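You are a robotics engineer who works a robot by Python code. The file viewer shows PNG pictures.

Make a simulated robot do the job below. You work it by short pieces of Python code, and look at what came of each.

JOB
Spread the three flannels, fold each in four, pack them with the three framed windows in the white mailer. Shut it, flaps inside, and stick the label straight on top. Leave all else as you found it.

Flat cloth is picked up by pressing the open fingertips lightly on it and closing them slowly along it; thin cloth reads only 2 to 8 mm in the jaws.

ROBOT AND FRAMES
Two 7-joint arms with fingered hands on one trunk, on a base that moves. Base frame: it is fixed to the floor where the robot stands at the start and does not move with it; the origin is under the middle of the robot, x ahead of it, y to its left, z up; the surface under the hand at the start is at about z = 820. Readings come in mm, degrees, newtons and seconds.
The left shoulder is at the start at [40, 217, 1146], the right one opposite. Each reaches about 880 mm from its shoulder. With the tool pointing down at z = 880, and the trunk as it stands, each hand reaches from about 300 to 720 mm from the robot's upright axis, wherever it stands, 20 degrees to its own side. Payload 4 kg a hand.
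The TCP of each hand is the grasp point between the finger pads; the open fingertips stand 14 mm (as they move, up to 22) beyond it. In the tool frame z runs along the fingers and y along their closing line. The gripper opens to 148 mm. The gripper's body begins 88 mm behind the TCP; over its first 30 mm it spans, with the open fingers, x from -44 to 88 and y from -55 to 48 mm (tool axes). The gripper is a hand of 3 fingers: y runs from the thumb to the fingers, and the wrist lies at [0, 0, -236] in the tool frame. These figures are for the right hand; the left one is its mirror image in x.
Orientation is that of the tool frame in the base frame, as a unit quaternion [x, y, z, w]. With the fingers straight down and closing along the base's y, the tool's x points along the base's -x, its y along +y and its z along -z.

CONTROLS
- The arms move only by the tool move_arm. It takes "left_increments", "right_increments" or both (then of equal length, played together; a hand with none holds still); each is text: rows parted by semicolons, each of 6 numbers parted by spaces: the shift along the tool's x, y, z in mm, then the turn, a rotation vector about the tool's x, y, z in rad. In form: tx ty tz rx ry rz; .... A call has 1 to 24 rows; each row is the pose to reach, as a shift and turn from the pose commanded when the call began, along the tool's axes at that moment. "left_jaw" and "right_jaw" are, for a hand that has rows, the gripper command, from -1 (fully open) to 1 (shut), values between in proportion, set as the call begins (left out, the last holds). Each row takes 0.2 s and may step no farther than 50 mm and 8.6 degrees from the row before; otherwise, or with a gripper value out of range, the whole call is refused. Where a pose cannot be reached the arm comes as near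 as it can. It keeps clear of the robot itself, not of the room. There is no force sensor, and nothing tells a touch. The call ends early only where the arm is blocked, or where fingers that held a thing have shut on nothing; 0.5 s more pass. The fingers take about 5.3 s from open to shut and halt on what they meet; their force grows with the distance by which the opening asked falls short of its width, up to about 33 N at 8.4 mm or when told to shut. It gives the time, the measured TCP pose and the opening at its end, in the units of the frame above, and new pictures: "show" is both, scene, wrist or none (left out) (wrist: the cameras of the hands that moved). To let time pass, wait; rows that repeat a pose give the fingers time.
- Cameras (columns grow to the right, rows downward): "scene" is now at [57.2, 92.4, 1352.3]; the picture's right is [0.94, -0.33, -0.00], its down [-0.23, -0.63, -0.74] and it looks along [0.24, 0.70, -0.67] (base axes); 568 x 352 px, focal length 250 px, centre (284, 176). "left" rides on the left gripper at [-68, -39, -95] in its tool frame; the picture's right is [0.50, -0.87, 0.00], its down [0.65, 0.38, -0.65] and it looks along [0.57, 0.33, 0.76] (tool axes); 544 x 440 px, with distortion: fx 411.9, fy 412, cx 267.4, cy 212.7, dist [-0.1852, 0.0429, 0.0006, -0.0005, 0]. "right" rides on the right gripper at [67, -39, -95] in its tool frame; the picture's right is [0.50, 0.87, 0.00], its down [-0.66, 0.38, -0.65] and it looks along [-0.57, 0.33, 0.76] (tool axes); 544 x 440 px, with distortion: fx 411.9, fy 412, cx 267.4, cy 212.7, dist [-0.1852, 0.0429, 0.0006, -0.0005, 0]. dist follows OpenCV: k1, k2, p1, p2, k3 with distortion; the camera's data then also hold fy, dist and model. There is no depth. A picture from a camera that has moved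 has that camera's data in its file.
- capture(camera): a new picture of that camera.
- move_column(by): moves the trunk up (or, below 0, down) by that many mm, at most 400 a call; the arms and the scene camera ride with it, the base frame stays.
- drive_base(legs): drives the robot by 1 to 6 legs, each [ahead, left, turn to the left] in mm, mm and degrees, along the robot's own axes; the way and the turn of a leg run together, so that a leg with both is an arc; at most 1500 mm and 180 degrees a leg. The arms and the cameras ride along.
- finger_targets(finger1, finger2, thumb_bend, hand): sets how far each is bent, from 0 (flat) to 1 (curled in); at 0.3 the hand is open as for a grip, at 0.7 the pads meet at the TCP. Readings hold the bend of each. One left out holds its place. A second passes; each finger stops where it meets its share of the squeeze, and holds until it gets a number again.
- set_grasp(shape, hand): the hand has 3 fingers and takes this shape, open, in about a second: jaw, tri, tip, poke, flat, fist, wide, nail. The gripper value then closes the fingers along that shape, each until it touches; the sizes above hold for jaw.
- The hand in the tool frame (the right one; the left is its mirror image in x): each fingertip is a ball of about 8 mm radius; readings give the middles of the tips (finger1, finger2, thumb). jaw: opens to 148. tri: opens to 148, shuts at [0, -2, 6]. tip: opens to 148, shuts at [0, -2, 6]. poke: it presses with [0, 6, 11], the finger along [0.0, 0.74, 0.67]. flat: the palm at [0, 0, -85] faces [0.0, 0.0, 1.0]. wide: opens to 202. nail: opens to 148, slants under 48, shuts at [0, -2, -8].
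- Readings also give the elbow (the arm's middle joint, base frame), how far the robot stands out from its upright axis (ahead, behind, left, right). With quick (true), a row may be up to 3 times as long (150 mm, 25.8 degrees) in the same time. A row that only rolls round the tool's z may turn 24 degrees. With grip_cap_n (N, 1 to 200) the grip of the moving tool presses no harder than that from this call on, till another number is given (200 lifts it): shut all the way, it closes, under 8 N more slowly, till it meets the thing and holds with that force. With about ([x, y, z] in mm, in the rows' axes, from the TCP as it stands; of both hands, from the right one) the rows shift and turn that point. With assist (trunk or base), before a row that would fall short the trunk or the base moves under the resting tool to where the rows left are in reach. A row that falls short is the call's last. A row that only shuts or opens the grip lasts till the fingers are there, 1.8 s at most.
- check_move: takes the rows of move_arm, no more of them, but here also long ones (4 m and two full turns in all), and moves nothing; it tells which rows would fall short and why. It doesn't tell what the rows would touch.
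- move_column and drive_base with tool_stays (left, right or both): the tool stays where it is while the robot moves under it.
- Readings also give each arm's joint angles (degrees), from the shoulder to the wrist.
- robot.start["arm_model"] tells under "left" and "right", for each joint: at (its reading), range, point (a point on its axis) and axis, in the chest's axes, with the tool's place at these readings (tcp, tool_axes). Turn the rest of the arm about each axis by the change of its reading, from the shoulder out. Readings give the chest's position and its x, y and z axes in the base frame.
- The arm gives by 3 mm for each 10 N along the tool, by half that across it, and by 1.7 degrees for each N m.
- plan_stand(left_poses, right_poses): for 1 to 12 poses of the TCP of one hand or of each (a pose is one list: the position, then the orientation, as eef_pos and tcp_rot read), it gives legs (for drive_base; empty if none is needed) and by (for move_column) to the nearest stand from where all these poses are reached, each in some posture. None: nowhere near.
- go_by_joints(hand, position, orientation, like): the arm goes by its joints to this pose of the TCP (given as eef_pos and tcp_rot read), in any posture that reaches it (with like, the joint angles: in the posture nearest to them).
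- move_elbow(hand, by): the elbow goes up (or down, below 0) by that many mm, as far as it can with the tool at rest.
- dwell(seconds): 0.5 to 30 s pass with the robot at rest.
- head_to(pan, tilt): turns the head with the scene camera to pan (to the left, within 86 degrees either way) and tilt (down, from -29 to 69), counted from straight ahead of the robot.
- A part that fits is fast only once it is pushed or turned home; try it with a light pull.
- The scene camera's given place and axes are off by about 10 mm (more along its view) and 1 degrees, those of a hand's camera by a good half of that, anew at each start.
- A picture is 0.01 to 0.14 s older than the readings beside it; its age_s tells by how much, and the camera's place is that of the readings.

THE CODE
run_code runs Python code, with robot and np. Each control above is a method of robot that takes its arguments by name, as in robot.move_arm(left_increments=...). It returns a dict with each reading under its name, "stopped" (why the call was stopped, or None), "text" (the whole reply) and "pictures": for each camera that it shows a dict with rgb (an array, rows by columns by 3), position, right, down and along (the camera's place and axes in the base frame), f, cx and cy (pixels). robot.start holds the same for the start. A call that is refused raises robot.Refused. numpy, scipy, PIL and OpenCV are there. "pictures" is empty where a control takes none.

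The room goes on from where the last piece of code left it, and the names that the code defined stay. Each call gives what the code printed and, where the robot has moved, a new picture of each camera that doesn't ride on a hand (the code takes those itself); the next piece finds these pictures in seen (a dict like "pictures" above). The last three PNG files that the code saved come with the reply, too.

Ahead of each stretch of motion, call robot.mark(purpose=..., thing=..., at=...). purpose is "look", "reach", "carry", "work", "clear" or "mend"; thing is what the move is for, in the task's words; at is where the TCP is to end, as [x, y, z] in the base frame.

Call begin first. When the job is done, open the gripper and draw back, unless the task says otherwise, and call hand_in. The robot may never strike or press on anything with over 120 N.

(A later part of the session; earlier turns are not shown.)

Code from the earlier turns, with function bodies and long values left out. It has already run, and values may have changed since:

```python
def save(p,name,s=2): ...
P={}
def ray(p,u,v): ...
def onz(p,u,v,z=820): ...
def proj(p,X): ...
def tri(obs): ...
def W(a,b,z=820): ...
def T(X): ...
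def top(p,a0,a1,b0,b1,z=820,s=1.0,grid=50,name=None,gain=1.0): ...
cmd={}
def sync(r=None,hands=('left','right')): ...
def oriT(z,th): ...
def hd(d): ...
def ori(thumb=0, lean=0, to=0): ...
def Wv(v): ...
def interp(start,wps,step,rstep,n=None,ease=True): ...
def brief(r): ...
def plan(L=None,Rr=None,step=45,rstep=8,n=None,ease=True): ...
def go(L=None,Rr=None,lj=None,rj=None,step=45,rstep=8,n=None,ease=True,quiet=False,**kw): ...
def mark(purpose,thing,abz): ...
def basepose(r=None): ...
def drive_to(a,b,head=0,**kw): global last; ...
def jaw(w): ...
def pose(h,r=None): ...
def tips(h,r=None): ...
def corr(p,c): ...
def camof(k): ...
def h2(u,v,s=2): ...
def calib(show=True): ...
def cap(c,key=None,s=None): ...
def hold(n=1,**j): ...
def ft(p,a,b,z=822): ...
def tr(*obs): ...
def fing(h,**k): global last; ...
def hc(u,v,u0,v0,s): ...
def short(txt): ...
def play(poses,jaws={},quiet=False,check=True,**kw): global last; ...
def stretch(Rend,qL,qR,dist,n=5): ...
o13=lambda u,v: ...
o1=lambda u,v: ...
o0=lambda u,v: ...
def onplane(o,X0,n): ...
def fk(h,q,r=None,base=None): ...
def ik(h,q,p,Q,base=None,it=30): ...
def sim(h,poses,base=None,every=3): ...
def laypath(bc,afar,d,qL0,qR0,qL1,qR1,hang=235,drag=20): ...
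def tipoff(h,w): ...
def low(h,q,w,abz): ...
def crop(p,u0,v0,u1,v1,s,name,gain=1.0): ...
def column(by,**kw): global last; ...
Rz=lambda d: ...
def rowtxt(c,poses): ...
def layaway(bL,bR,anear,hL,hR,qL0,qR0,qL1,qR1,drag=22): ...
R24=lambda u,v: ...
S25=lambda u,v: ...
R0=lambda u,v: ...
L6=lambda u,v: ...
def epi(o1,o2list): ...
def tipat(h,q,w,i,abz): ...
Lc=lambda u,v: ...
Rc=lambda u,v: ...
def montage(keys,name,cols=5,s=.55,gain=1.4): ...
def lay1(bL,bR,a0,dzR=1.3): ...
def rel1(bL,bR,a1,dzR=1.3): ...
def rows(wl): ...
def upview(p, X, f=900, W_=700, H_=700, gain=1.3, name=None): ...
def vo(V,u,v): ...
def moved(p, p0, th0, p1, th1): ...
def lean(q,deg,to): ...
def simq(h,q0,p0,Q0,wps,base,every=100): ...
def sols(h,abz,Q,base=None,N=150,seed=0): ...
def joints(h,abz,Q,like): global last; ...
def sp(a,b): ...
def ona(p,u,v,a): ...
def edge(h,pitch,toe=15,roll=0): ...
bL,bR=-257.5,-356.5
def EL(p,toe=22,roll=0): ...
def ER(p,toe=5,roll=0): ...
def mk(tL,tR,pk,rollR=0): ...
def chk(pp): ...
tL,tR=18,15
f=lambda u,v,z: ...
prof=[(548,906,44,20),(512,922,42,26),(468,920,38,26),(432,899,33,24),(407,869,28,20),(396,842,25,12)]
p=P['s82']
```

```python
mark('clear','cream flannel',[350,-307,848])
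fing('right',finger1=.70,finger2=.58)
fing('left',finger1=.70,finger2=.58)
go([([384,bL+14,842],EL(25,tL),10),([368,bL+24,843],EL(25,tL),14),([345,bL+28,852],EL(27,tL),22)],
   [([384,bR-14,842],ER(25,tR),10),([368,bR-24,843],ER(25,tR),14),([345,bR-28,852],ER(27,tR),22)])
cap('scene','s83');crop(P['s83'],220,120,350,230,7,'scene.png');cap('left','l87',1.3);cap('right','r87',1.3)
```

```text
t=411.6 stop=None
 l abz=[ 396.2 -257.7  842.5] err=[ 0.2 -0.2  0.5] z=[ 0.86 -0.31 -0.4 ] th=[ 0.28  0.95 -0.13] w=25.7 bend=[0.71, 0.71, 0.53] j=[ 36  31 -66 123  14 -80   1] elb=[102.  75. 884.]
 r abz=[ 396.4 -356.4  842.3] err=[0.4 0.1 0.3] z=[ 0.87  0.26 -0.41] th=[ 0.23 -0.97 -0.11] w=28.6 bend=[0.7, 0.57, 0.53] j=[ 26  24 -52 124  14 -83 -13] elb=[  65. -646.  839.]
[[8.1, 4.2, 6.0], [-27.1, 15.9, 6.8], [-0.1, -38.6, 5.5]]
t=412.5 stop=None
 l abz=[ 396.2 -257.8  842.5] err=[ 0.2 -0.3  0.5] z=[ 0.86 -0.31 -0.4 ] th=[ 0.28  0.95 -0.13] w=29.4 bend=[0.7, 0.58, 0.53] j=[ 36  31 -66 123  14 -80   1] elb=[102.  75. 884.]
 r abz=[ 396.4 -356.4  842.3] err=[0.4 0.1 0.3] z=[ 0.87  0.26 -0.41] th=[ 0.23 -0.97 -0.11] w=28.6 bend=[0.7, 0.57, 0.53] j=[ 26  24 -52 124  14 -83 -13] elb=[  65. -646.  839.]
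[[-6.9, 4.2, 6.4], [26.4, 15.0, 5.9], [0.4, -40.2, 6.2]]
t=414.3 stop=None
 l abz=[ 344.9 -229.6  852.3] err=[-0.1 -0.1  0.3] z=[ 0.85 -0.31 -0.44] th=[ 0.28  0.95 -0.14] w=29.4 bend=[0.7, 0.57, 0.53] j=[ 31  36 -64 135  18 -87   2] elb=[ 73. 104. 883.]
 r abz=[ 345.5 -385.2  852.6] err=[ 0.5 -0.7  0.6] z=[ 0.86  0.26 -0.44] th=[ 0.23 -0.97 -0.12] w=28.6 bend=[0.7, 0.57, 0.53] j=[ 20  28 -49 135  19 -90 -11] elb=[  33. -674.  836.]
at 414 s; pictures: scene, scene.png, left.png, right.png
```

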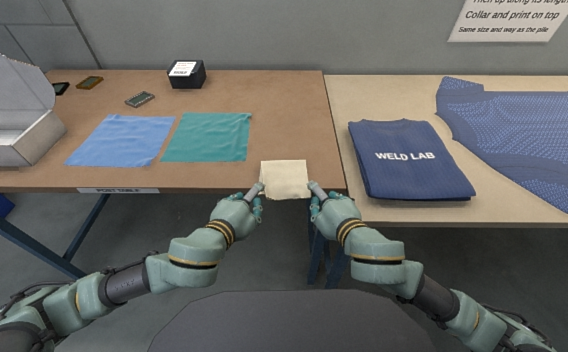

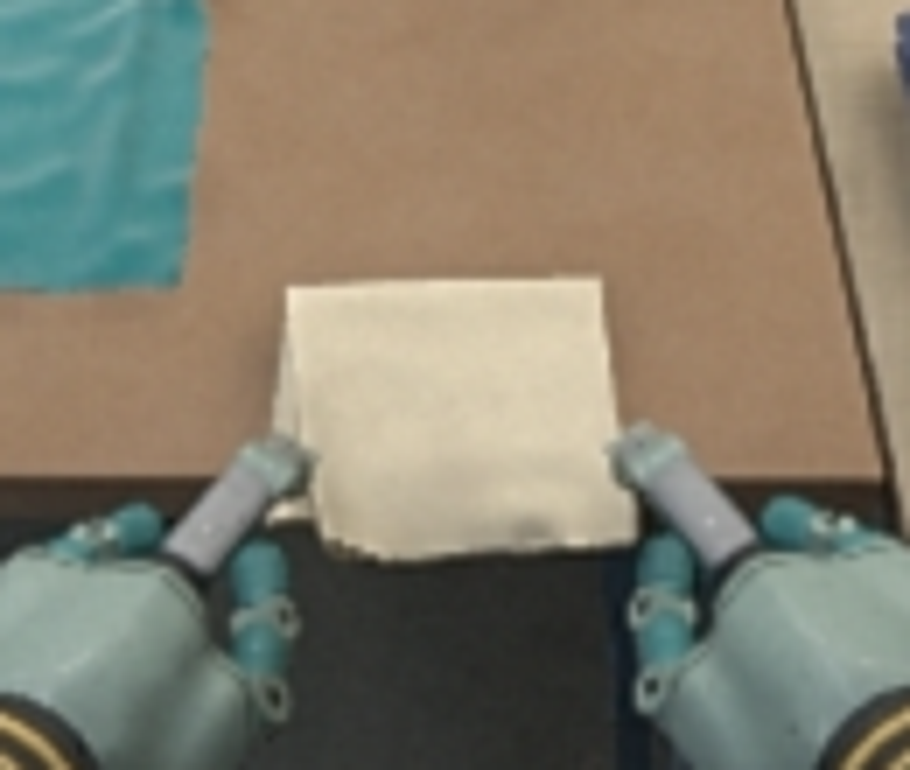

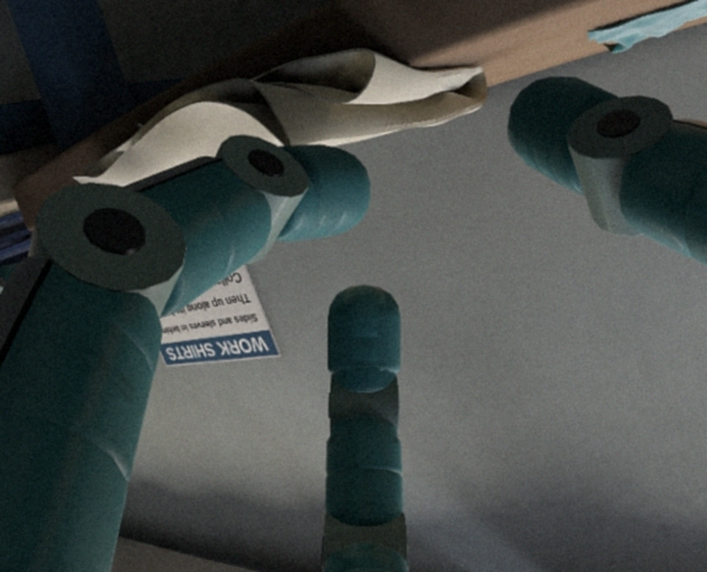

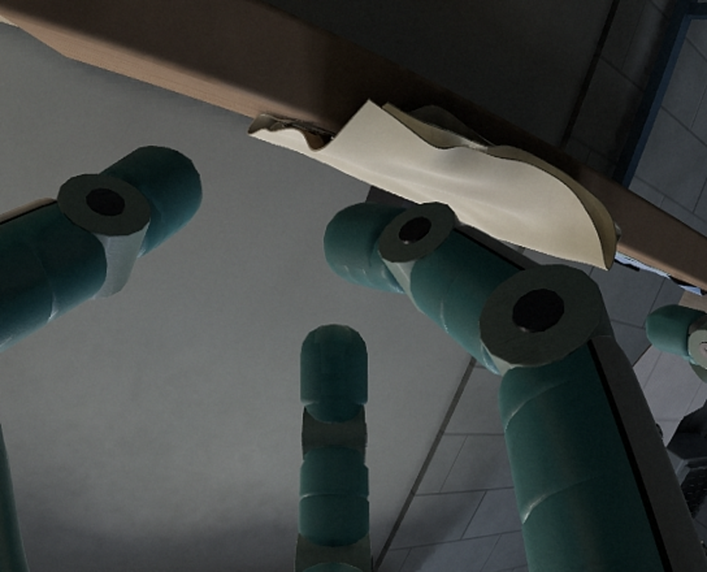

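```python
top(P['s83'],440,820,-260,380,s=1.7,name='top.png',gain=1.2)
qF=ori(0,1.5,0); qN=ori(180,1.5,180)
B0=np.array(basepose()[0]); B1=np.array([120,80.]); dB=B1-B0; print(B0,dB)
Rw=[([365,-400,930],ER(50,15)),([450,-440,930],ori(-50,15,20)),([755-dB[0],-66-dB[1],900],qF)]
Lw=[([335,-240,930],EL(50,18)),([290,-330,930],ori(135,15,0)),([507-dB[0],-66-dB[1],900],qN)]
pp=plan(Lw,Rw,step=45,rstep=8); print(len(pp['left'])); print(chk(pp))
for h in pp: sim(h,pp[h],every=2)
```

```text
[-139.23044118 -304.92281687] [259.23044118 384.92281687]
17
left hand would fall short: row 17 (row 17: the arm would meet the other arm; short by 4.0 mm and 1.0 degrees; the last pose is in reach with the trunk moved by -100.0 mm; with assist the robot looks for a place from which the rows are in reach)
left fingertips at the last pose, as now bent (base frame): [[417.0, -314.0, 894.0], [414.0, -278.0, 894.0], [374.0, -326.0, 895.0]]
right fingertips at the last pose, as now bent (base frame): [[637.0, -216.0, 894.0], [611.0, -189.0, 894.0], [673.0, -192.0, 895.0]]
l 0 [ 343. -231.  866.] q [ 34  35 -61 136  29 -93   3] e0 elb [ 87.  98. 892.] wr [ 151. -158.  981.]
l 2 [ 336. -239.  920.] q [  49   30  -53  138   73 -120   19] e0 elb [157.  73. 941.] wr [ 183. -166. 1084.]
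l 4 [ 325. -260.  930.] q [  61   25  -61  134   92 -136   51] e0 elb [206.  37. 989.] wr [ 191. -210. 1117.]
l 6 [ 312. -286.  930.] q [  72   19  -72  128  106 -139   78] e0 elb [ 240.    2. 1044.] wr [ 199. -259. 1135.]
l 8 [ 300. -311.  930.] q [  80   14  -77  121  115 -135   95] e0 elb [ 256.  -34. 1085.] wr [ 214. -302. 1149.]
l 10 [ 287. -340.  928.] q [  84    8  -80  112  121 -131  106] e0 elb [ 263.  -68. 1107.] wr [ 231. -341. 1157.]
l 12 [ 273. -380.  918.] q [  85    2  -83  104  123 -126  118] e0 elb [ 264. -111. 1115.] wr [ 239. -387. 1151.]
l 14 [ 258. -421.  908.] q [  85   -4  -84   95  125 -121  129] e0 elb [ 260. -148. 1115.] wr [ 248. -426. 1143.]
l 16 [ 248. -451.  900.] q [  85   -8  -85   89  125 -117  136] e0 elb [ 255. -173. 1112.] wr [ 254. -451. 1136.]
r 0 [ 348. -387.  865.] q [ 23  26 -46 136  29 -98 -10] e0 elb [  50. -666.  839.] wr [ 152. -448.  981.]
r 2 [ 361. -397.  915.] q [  37   21  -36  134   72 -131    6] e0 elb [ 126. -639.  878.] wr [ 202. -458. 1077.]
r 4 [ 385. -409.  930.] q [  48   23  -36  123   93 -137    5] e0 elb [ 170. -651.  930.] wr [ 260. -468. 1121.]
r 6 [ 414. -423.  930.] q [  55   23  -38  110  103 -140   -8] e0 elb [ 195. -649.  966.] wr [ 319. -470. 1141.]
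r 8 [ 442. -436.  930.] q [  62   20  -41   95  110 -146  -20] e0 elb [ 219. -633. 1000.] wr [ 378. -464. 1155.]
r 10 [ 460. -442.  924.] q [  64   17  -39   85  112 -150  -36] e0 elb [ 229. -613. 1008.] wr [ 414. -463. 1154.]
r 12 [ 473. -445.  915.] q [  65   13  -36   76  112 -155  -53] e0 elb [ 235. -589. 1012.] wr [ 443. -462. 1148.]
r 14 [ 486. -449.  906.] q [  66    8  -31   65  108 -160  -70] e0 elb [ 242. -560. 1018.] wr [ 470. -457. 1141.]
r 16 [ 496. -451.  900.] q [  67    3  -25   57   99 -162  -87] e0 elb [ 246. -532. 1025.] wr [ 489. -451. 1136.]
at 414 s; pictures: scene, top.png
```

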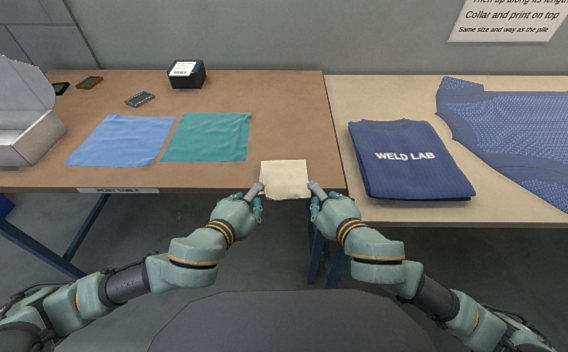

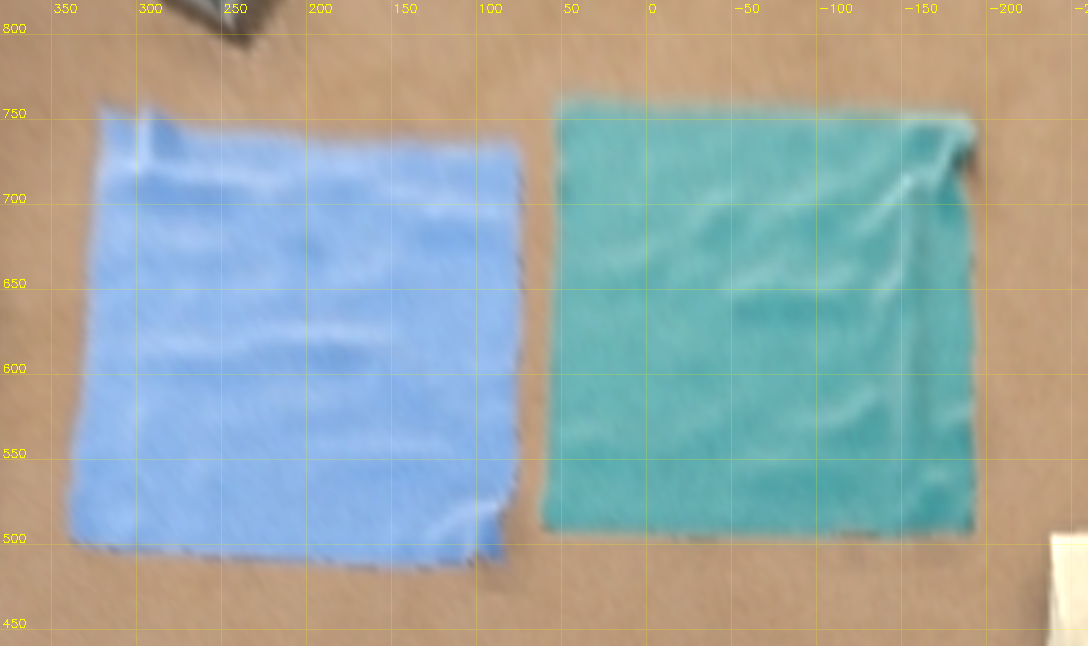

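```python
def layside(aN,aF,b0,sg=-1,lmax=25,thN=180,thF=0,kN=0):
    # hands travel along sg*b; fingers point back to the trailing cloth
    prof=[(3,936,0,14),(16,918,3,18),(48,893,10,24),(78,866,18,24),(110,847,25,16)]
    to=-90*sg
    return ([([aN,b0+sg*x,z],lean(ori(thN,kN,180),l*lmax/25,to),v) for x,z,l,v in prof],[([aF,b0+sg*x,z],ori(thF,l*lmax/25,to),v) for x,z,l,v in prof])
def sh(wl,d): return [([w[0][0]-d[0],w[0][1]-d[1],w[0][2]],)+tuple(w[1:]) for w in wl]
def chk2(L,Rr):
    r=robot.check_move(left_increments=rowtxt(cmd['left'],rows(L)),right_increments=rowtxt(cmd['right'],rows(Rr))); return [l for l in r['text'].split('\n') if 'fingertips' not in l]
for B1,b0 in (((95,-15),5),((90,-30),20),((85,-15),25)):
    dB=np.array(B1)-B0
    Ln,Rn=layside(402,606,b0)
    L=[([335,-240,930],EL(50,18)),([290,-300,930],ori(135,15,0))]+sh([([507,-66,900],qN),([507,-66,835],qN),([507,-66,835],qN),([402,b0,955],ori(180))]+Ln,dB)
    Rr=[([365,-400,930],ER(50,15)),([450,-400,930],ori(-50,15,20))]+sh([([715,-66,900],qF),([715,-66,900],qF),([725,-66,835],qF),([606,b0,955],ori(0))]+Rn,dB)
    print(B1,b0,chk2(L,Rr))
pp=plan(L,Rr)
for h in pp: sim(h,pp[h],every=4)
```

```text
(95, -15) 5 ['every row is in reach']
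(90, -30) 20 ['every row is in reach']
(85, -15) 25 ['every row is in reach']
l 0 [ 343. -231.  865.] q [ 34  35 -61 136  28 -93   3] e0 elb [ 87.  98. 892.] wr [ 151. -158.  981.]
l 4 [ 325. -253.  930.] q [  60   26  -61  135   92 -135   50] e0 elb [202.  45. 988.] wr [ 191. -203. 1117.]
l 8 [ 300. -287.  930.] q [  79   18  -76  123  115 -135   93] e0 elb [ 251.   -9. 1082.] wr [ 213. -278. 1149.]
l 12 [ 287. -323.  918.] q [  84   11  -82  110  124 -126  115] e0 elb [ 262.  -53. 1111.] wr [ 253. -329. 1151.]
l 16 [ 283. -356.  882.] q [  82    7  -84   98  124 -118  131] e0 elb [ 262.  -79. 1093.] wr [ 289. -356. 1117.]
l 20 [ 207. -290.  921.] q [  88   17  -85  123  130 -115  145] e0 elb [ 258.  -16. 1136.] wr [ 209. -290. 1157.]
l 24 [ 178. -285.  915.] q [  91   14  -89  127  131 -115  152] e0 elb [ 261.  -35. 1149.] wr [ 178. -301. 1150.]
l 28 [ 178. -354.  859.] q [  90   -9 -102  104  136 -120  153] e0 elb [ 256. -175. 1139.] wr [ 178. -437. 1080.]
l 30 [ 178. -375.  847.] q [  90  -15 -105   96  139 -122  152] e0 elb [ 245. -213. 1134.] wr [ 178. -474. 1061.]
r 0 [ 348. -387.  865.] q [ 23  26 -46 136  29 -98 -10] e0 elb [  51. -666.  840.] wr [ 153. -448.  982.]
r 4 [ 388. -400.  930.] q [  49   22  -37  122   93 -138    5] e0 elb [ 176. -643.  934.] wr [ 265. -458. 1123.]
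r 8 [ 447. -400.  930.] q [  64   15  -43   91  109 -147  -19] e0 elb [ 231. -601. 1007.] wr [ 387. -423. 1157.]
r 12 [ 473. -375.  913.] q [  66    4  -37   70  106 -154  -54] e0 elb [ 244. -531. 1017.] wr [ 447. -390. 1147.]
r 16 [ 498. -356.  854.] q [  68   -6  -31   45   78 -135 -102] e0 elb [ 243. -470. 1029.] wr [ 492. -356. 1089.]
r 20 [ 405. -283.  931.] q [  73   -2  -53   71  129 -160  -50] e0 elb [ 253. -489. 1054.] wr [ 404. -283. 1167.]
r 24 [ 382. -289.  912.] q [  68    2  -51   82  129 -158  -48] e0 elb [ 244. -515. 1020.] wr [ 382. -308. 1147.]
r 28 [ 382. -355.  859.] q [  48    7  -27   92  121 -159  -64] e0 elb [ 187. -558.  918.] wr [ 382. -438. 1079.]
r 30 [ 382. -375.  847.] q [  44    8  -19   93  120 -160  -69] e0 elb [ 171. -563.  900.] wr [ 382. -475. 1061.]
at 414 s; pictures: scene
```

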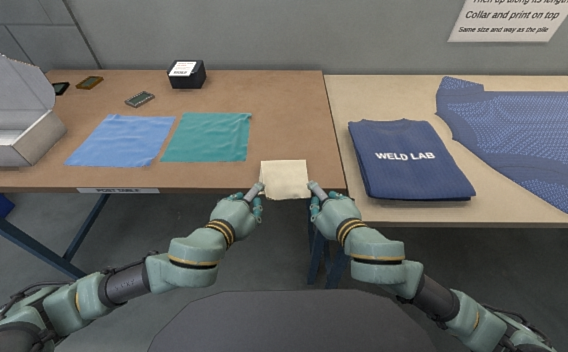

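```python
B1=np.array([88,-15.]); dB=B1-B0
mark('reach','teal flannel',[507,-66,900])
go([([335,-240,930],EL(50,18)),([292,-300,930],ori(135,15,0))]+sh([([507,-66,895],qN)],dB),
   [([365,-400,930],ER(50,15)),([445,-395,930],ori(-50,15,20))]+sh([([715,-68,900],qF)],dB),lj=jaw(92),rj=jaw(92))
drive_to(*B1)
cap('scene','s84',2);cap('left','l88',1.3);cap('right','r88',1.3)
```

```text
t=418.4 stop=None
 l abz=[ 279.9 -356.4  895.5] err=[ 0.1 -0.4  0.5] z=[-0.03 -0.   -1.  ] th=[-1.    0.    0.03] w=92.3 bend=[0.45, 0.45, 0.45] j=[  85    6  -85  100  126 -117  132] elb=[ 265.  -79. 1110.]
 r abz=[ 489.6 -358.3  900.1] err=[ 1.8 -0.3  0.1] z=[ 0.02  0.   -1.  ] th=[1.   0.   0.02] w=92.0 bend=[0.45, 0.45, 0.45] j=[  73    1  -45   54  103 -144  -86] elb=[ 255. -505. 1054.]
t=421.4 stop=None
 l abz=[499.2 -76.2 895.6] err=[0. 0. 0.] z=[-0.03 -0.   -1.  ] th=[-1.    0.    0.03] w=92.3 bend=[0.45, 0.45, 0.45] j=[  85    6  -85  100  126 -117  132] elb=[ 484.  202. 1110.]
 r abz=[709.  -78.4 900.5] err=[0. 0. 0.] z=[ 0.03  0.   -1.  ] th=[ 1.   -0.    0.03] w=92.0 bend=[0.45, 0.45, 0.45] j=[  73    1  -45   55  103 -144  -86] elb=[ 475. -224. 1054.]
(array([ 80.57997106, -24.15425974]), 0.0) [710.0, 280.0, 290.0, 280.0]
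at 421 s; pictures: scene, scene.png, left.png, right.png
```

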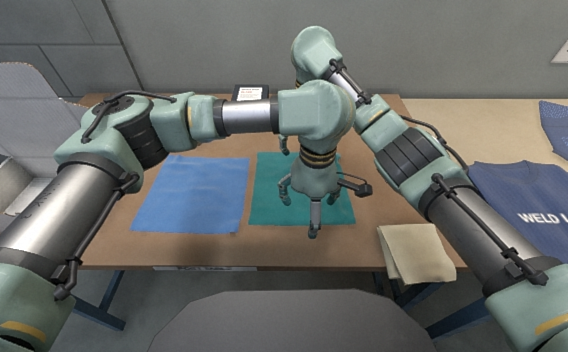

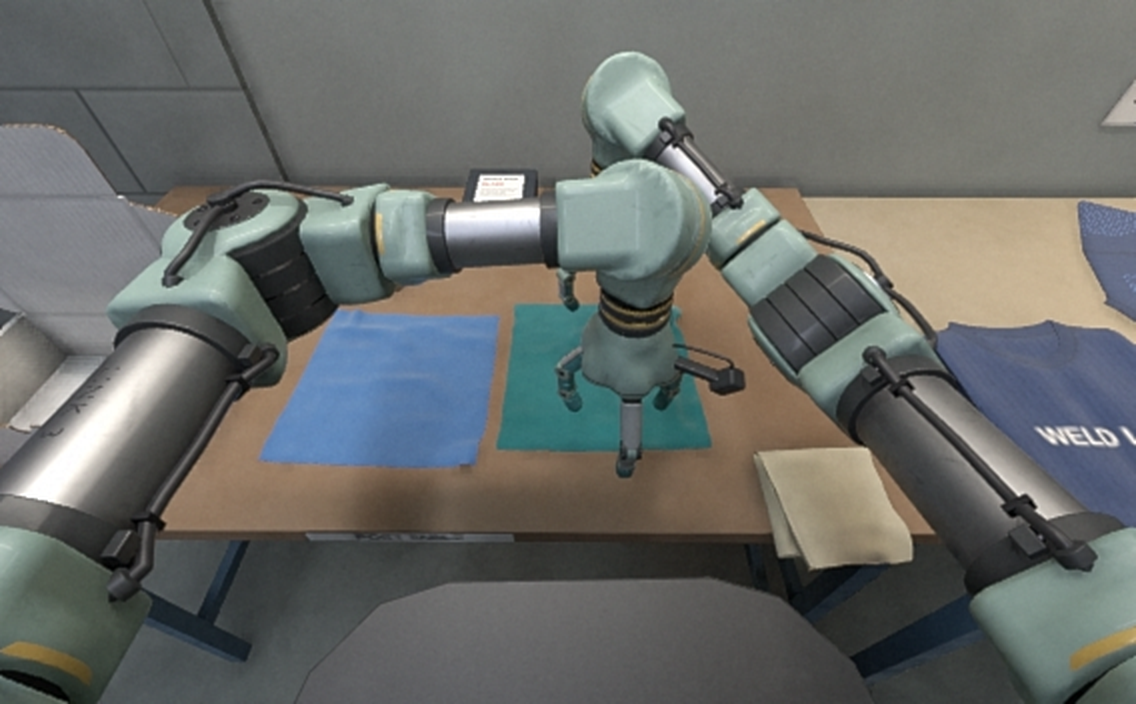

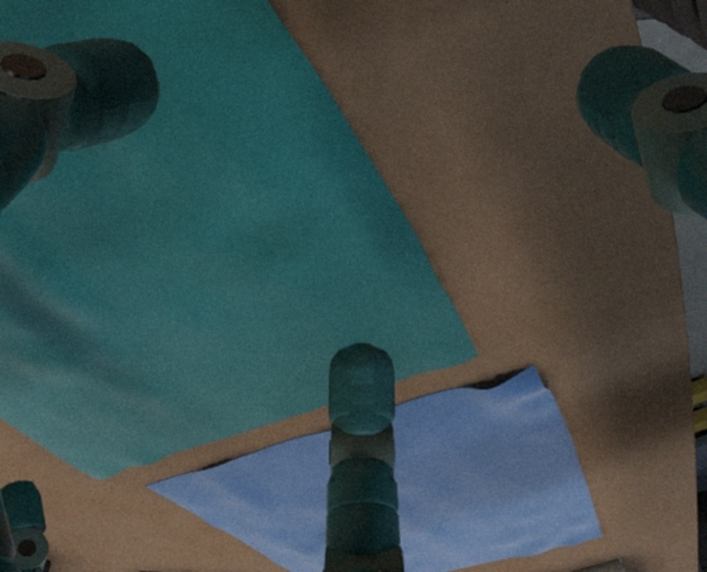

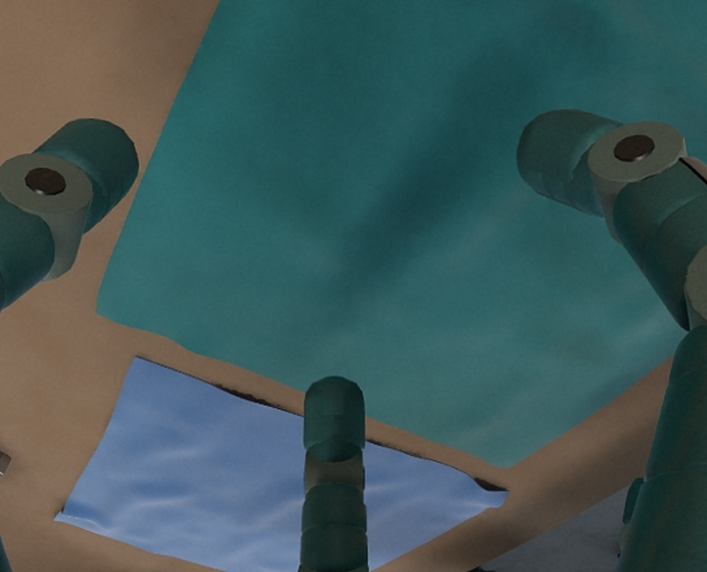

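```python
s=P['s84'];l=P['l88'];r=P['r88']
S=lambda u,v,z=821: T(onz(s,u/2-.25,v/2-.25,z)).round(1)
print('scene NL,NR,FL',S(497,448),S(712,447),S(514,305))
H=lambda p,u,v,z=821: T(onz(p,u/1.3,v/1.3,z)).round(1)
print('left NL',H(l,479,355),'near edge',H(l,272,2),'FL',H(l,98,479))
print('right FL',H(r,98,314),'far edge',H(r,218,2),'NL',H(r,509,468))
top(s,440,820,-260,380,s=1.7,name='top.png',gain=1.2);
```

```text
scene NL,NR,FL [510.8  60.  821. ] [ 507.5 -193.5  821. ] [757.8  53.9 821. ]
left NL [508.7  64.7 821. ] near edge [ 503.9 -110.7  821. ] FL [759.1  55.2 821. ]
right FL [764.4  57.4 821. ] far edge [761.9 -97.6 821. ] NL [509.3  65.3 821. ]
at 421 s; pictures: top.png
```

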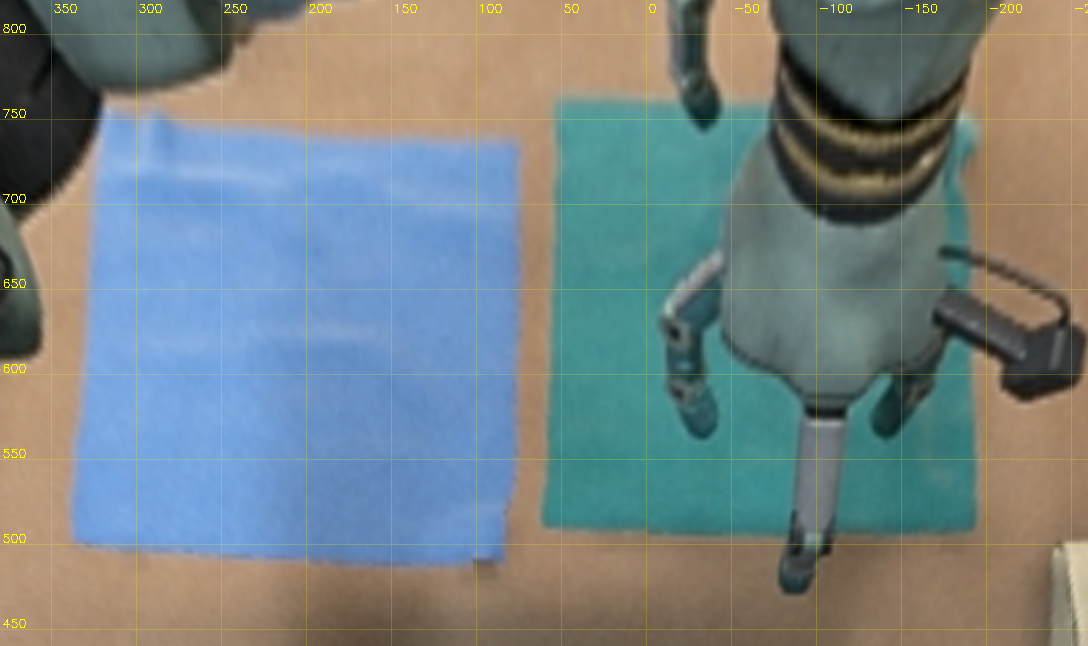

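```python
mark('reach','teal flannel',[507,-64.5,835])
go([([507,-64.5,856],qN,25),([507,-64.5,834.8],qN,10)])
print([T(t).round(1) for t in tips('left')])
fing('left',finger1=.76,finger2=.76)
cap('scene','s85');crop(P['s85'],220,120,400,250,6,'scene.png');cap('left','l89',1.3);cap('right','r89',1.3)
```

```text
t=422.7 stop=None
 l abz=[507.1 -64.5 836.3] err=[0.1 0.  1.5] z=[-0.02  0.   -1.  ] th=[-1.    0.    0.02] w=92.3 bend=[0.45, 0.45, 0.45] j=[  77    8  -85   99  117 -116  128] elb=[ 476.  213. 1059.]
 r abz=[709.  -78.2 900.3] err=[ 0.1  0.2 -0.2] z=[ 0.03  0.   -1.  ] th=[ 1.   -0.    0.03] w=92.0 bend=[0.45, 0.45, 0.45] j=[  73    1  -45   55  103 -144  -86] elb=[ 475. -224. 1054.]
[array([ 533.9, -111.8,  829.6]), array([534.9, -17.2, 830.2]), array([453.1, -64.2, 830.9])]
t=424.0 stop=None
 l abz=[507.1 -64.5 834.5] err=[ 0.1  0.  -0.3] z=[-0.02  0.   -1.  ] th=[-1.    0.    0.02] w=42.1 bend=[0.72, 0.7, 0.45] j=[  76    8  -85   99  117 -116  128] elb=[ 476.  213. 1058.]
 r abz=[709.2 -78.4 900.1] err=[ 0.2  0.  -0.4] z=[ 0.03  0.   -1.  ] th=[ 1.   -0.    0.03] w=92.0 bend=[0.45, 0.45, 0.45] j=[  73    1  -45   54  103 -144  -86] elb=[ 475. -224. 1054.]
[[-6.3, 1.7, 0.5], [10.1, 3.4, 3.5], [0.0, -53.9, 6.7]]
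at 424 s; pictures: scene, scene.png, left.png, right.png
```

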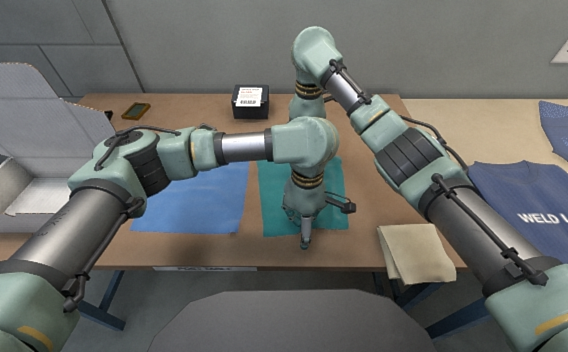

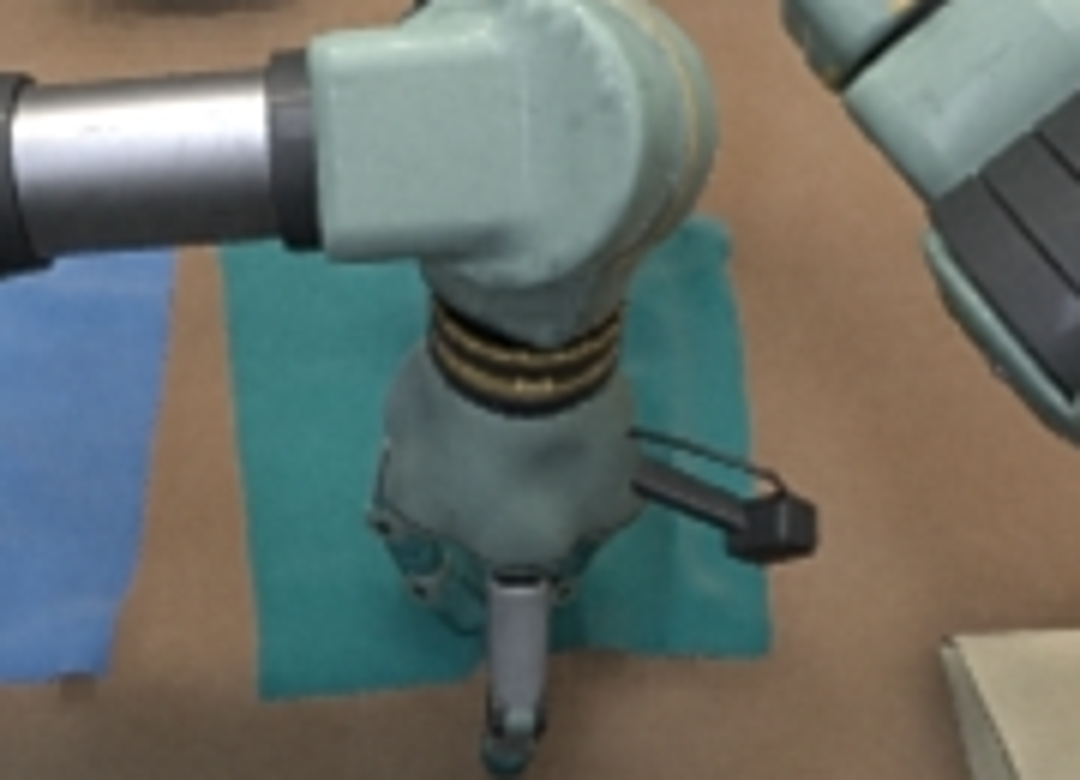

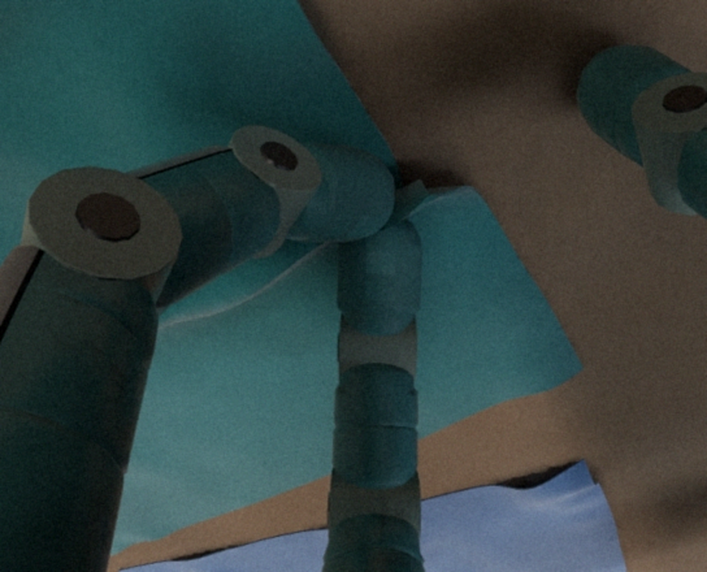

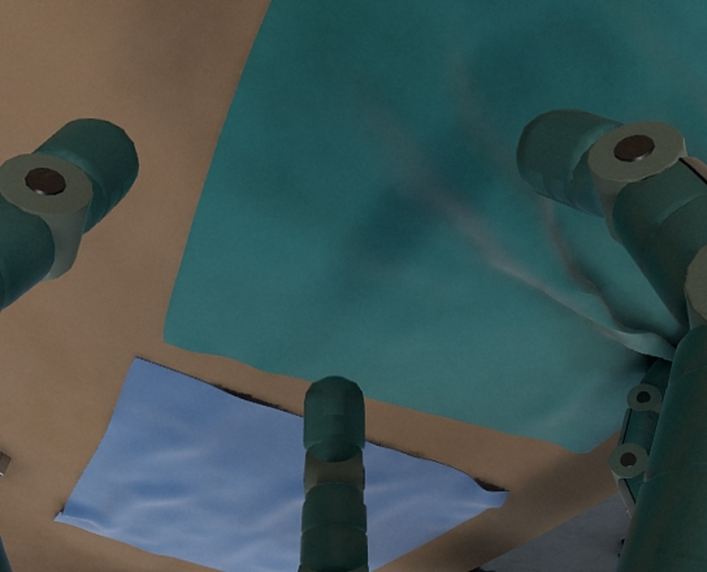

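```python
s=P['s85'];l=P['l89'];r=P['r89']
S=lambda u,v,z=821: T(onz(s,220+u/6-.42,120+v/6-.42,z)).round(1)
print('scene NL,NR,FR',S(260,700),S(772,657),S(730,222),'left edge',S(220,250),'right edge',S(748,400))
print('left NL',H(l,583,371),'near edge',H(l,301,2),H(l,390,160),H(l,470,187))
print('right FL',H(r,165,342),'far edge',H(r,270,2),'NL',H(r,586,453))
top(s,440,820,-260,140,s=2,name='top.png',gain=1.2)
crop(l,200,80,420,240,4,'left.png',2.2);crop(r,340,130,544,400,4,'right.png',2.0);
```

```text
scene NL,NR,FR [478.   24.2 821. ] [ 492.8 -173.   821. ] [ 734.6 -197.6  821. ] left edge [719.9  53.3 821. ] right edge [ 621.1 -186.4  821. ]
left NL [476.6  30.  821. ] near edge [ 495.4 -103.5  821. ] [496.6 -66.2 821. ] [484.1 -51.1 821. ]
right FL [730.6  58.6 821. ] far edge [ 747.8 -104.9  821. ] NL [476.6  29.6 821. ]
at 424 s; pictures: top.png, left.png, right.png
```

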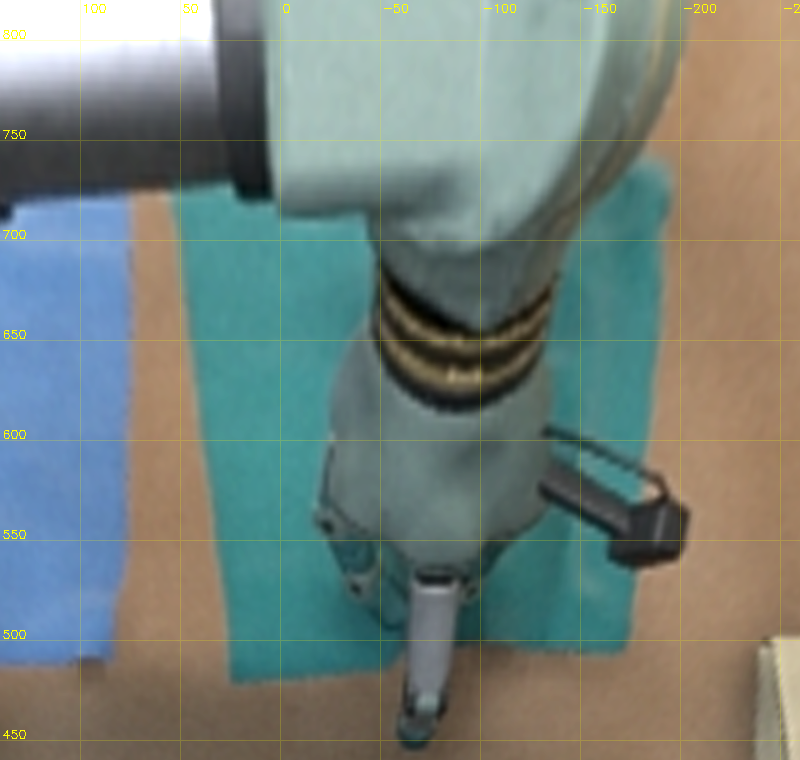

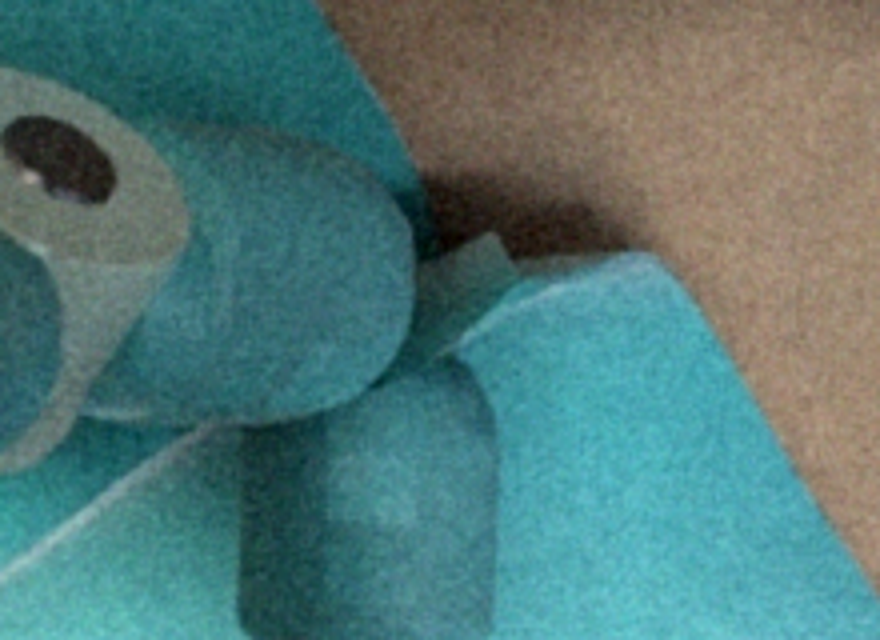

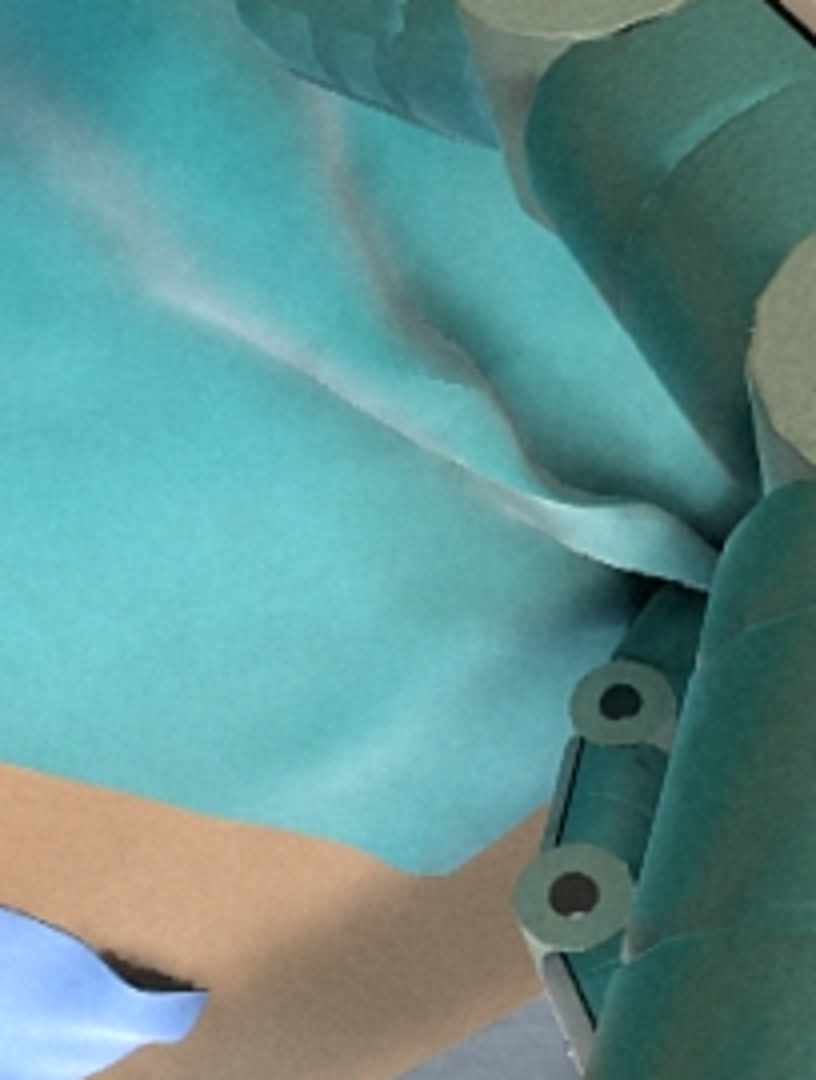

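```python
for a in (725,731,737,745):
    r=robot.check_move(right_increments=rowtxt(cmd['right'],rows([([a,-65,860],qF),([a,-65,834.8],qF)]))); print(a,r['text'][:200])
```

```text
725 every row is in reach
right fingertips at the last pose, as now bent (base frame): [[681.0, 184.0, 828.0], [643.0, 269.0, 828.0], [736.0, 260.0, 830.0]]
731 every row is in reach
right fingertips at the last pose, as now bent (base frame): [[687.0, 186.0, 828.0], [648.0, 272.0, 828.0], [741.0, 262.0, 830.0]]
737 every row is in reach
right fingertips at the last pose, as now bent (base frame): [[692.0, 189.0, 828.0], [653.0, 274.0, 828.0], [747.0, 265.0, 830.0]]
745 right hand would fall short: row 2 (row 2: the arm would meet the other arm; short by 8.0 mm and 0.0 degrees; the last pose is in reach with the trunk moved by -50.0 mm; with assist the robot looks fo
at 424 s; pictures: scene
```

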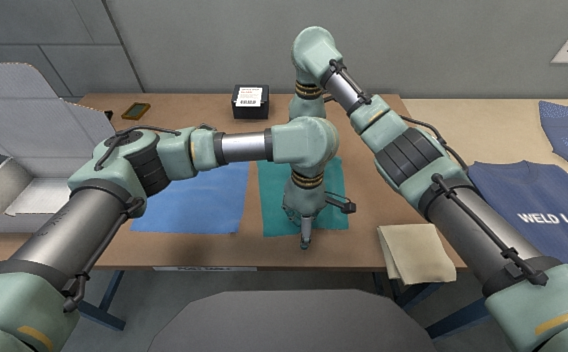

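```python
qF2=ori(5,1.5,5)
mark('reach','teal flannel',[733,-64,835])
go(None,[([733,-64,856],qF2,25),([733,-64,834.4],qF2,10)])
print([T(t).round(1) for t in tips('right')])
go([([516,-64.5,838],qN)],None,quiet=True)
fing('right',finger1=.76,finger2=.76)
cap('scene','s86');crop(P['s86'],220,120,400,250,6,'scene.png');cap('left','l90',1.3);cap('right','r90',1.3)
```

```text
t=425.9 stop=None
 l abz=[507.2 -64.1 834.8] err=[0.2 0.4 0. ] z=[-0.03 -0.   -1.  ] th=[-1.    0.    0.03] w=39.3 bend=[0.72, 0.71, 0.45] j=[  76    8  -85   99  117 -116  128] elb=[ 476.  213. 1058.]
 r abz=[733.9 -63.4 835.5] err=[0.9 0.6 1.1] z=[ 0.02  0.   -1.  ] th=[1.   0.09 0.02] w=92.0 bend=[0.45, 0.45, 0.45] j=[  73   -6  -45   35   82 -120 -115] elb=[ 470. -184. 1054.]
[array([ 711.8, -112.1,  828.6]), array([703., -19., 829.]), array([788.3, -58.4, 830.5])]
t=428.6 stop=None
 l abz=[516.  -64.  837.7] err=[ 0.   0.5 -0.3] z=[-0.03 -0.   -1.  ] th=[-1.    0.    0.03] w=39.0 bend=[0.72, 0.71, 0.45] j=[  77    8  -85   97  118 -116  127] elb=[ 477.  212. 1060.]
 r abz=[732.  -64.1 834.7] err=[-1.  -0.1  0.3] z=[ 0.03  0.   -1.  ] th=[1.   0.09 0.03] w=39.5 bend=[0.72, 0.71, 0.45] j=[  72   -5  -45   37   82 -121 -113] elb=[ 470. -187. 1050.]
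[[6.5, 0.8, 2.4], [-8.6, 1.4, 2.7], [0.0, -54.5, 6.3]]
at 429 s; pictures: scene, scene.png, left.png, right.png
```

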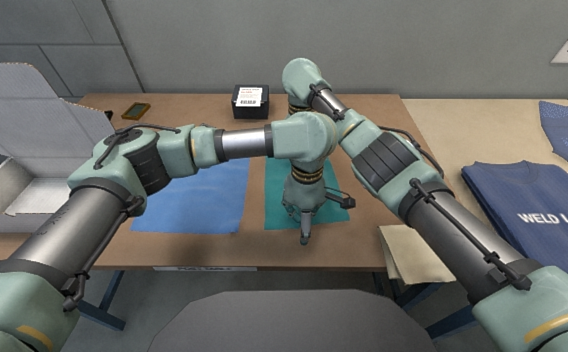

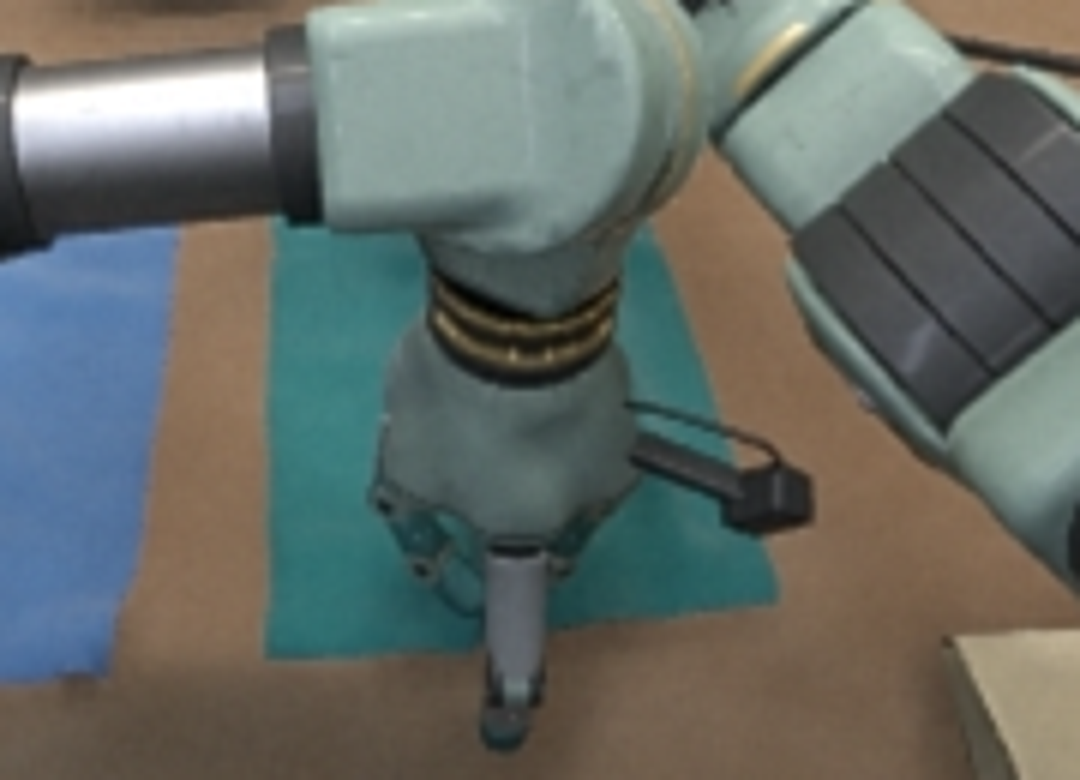

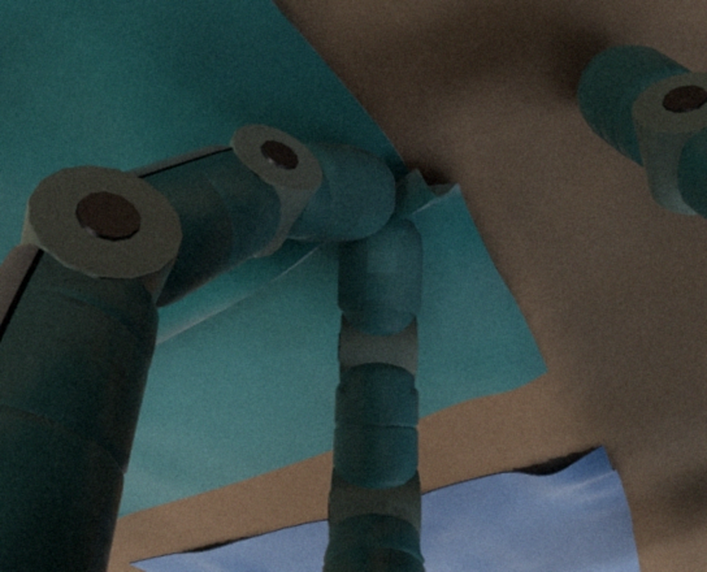

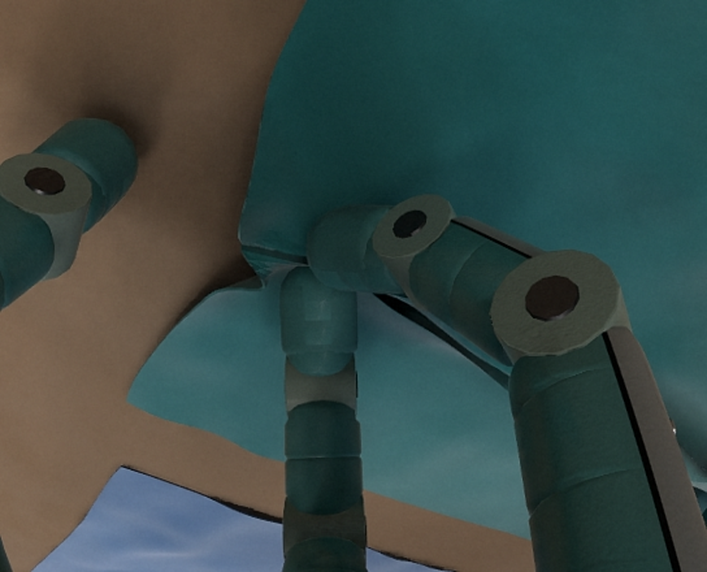

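```python
aN,aF,b0=392,392+214,25
mark('work','teal flannel',[aN,b0,956])
go([([512,-62,875],ori(180),20),([485,-45,935],ori(180),30),([430,0,958],ori(180),35),([aN,b0,956],ori(180),25)],
   [([727,-62,875],ori(3),20),([699,-45,935],ori(0),30),([644,0,958],ori(0),35),([aF,b0,956],ori(0),25)])
cap('scene','s87',2);cap('left','l91',1.3);cap('right','r91',1.3)
```

```text
t=431.9 stop=None
 l abz=[392.2  25.8 955.9] err=[ 0.2  0.8 -0.1] z=[ 0. -0. -1.] th=[-1.  0. -0.] w=39.0 bend=[0.72, 0.71, 0.45] j=[  96   20  -85  134  136 -112  150] elb=[ 470.  291. 1183.]
 r abz=[604.5  25.3 955.8] err=[-1.5  0.3 -0.2] z=[ 0. -0. -1.] th=[ 1.  0. -0.] w=39.5 bend=[0.72, 0.71, 0.45] j=[  84    0  -68   74  131 -140  -56] elb=[ 483. -216. 1111.]
at 432 s; pictures: scene, scene.png, left.png, right.png
```

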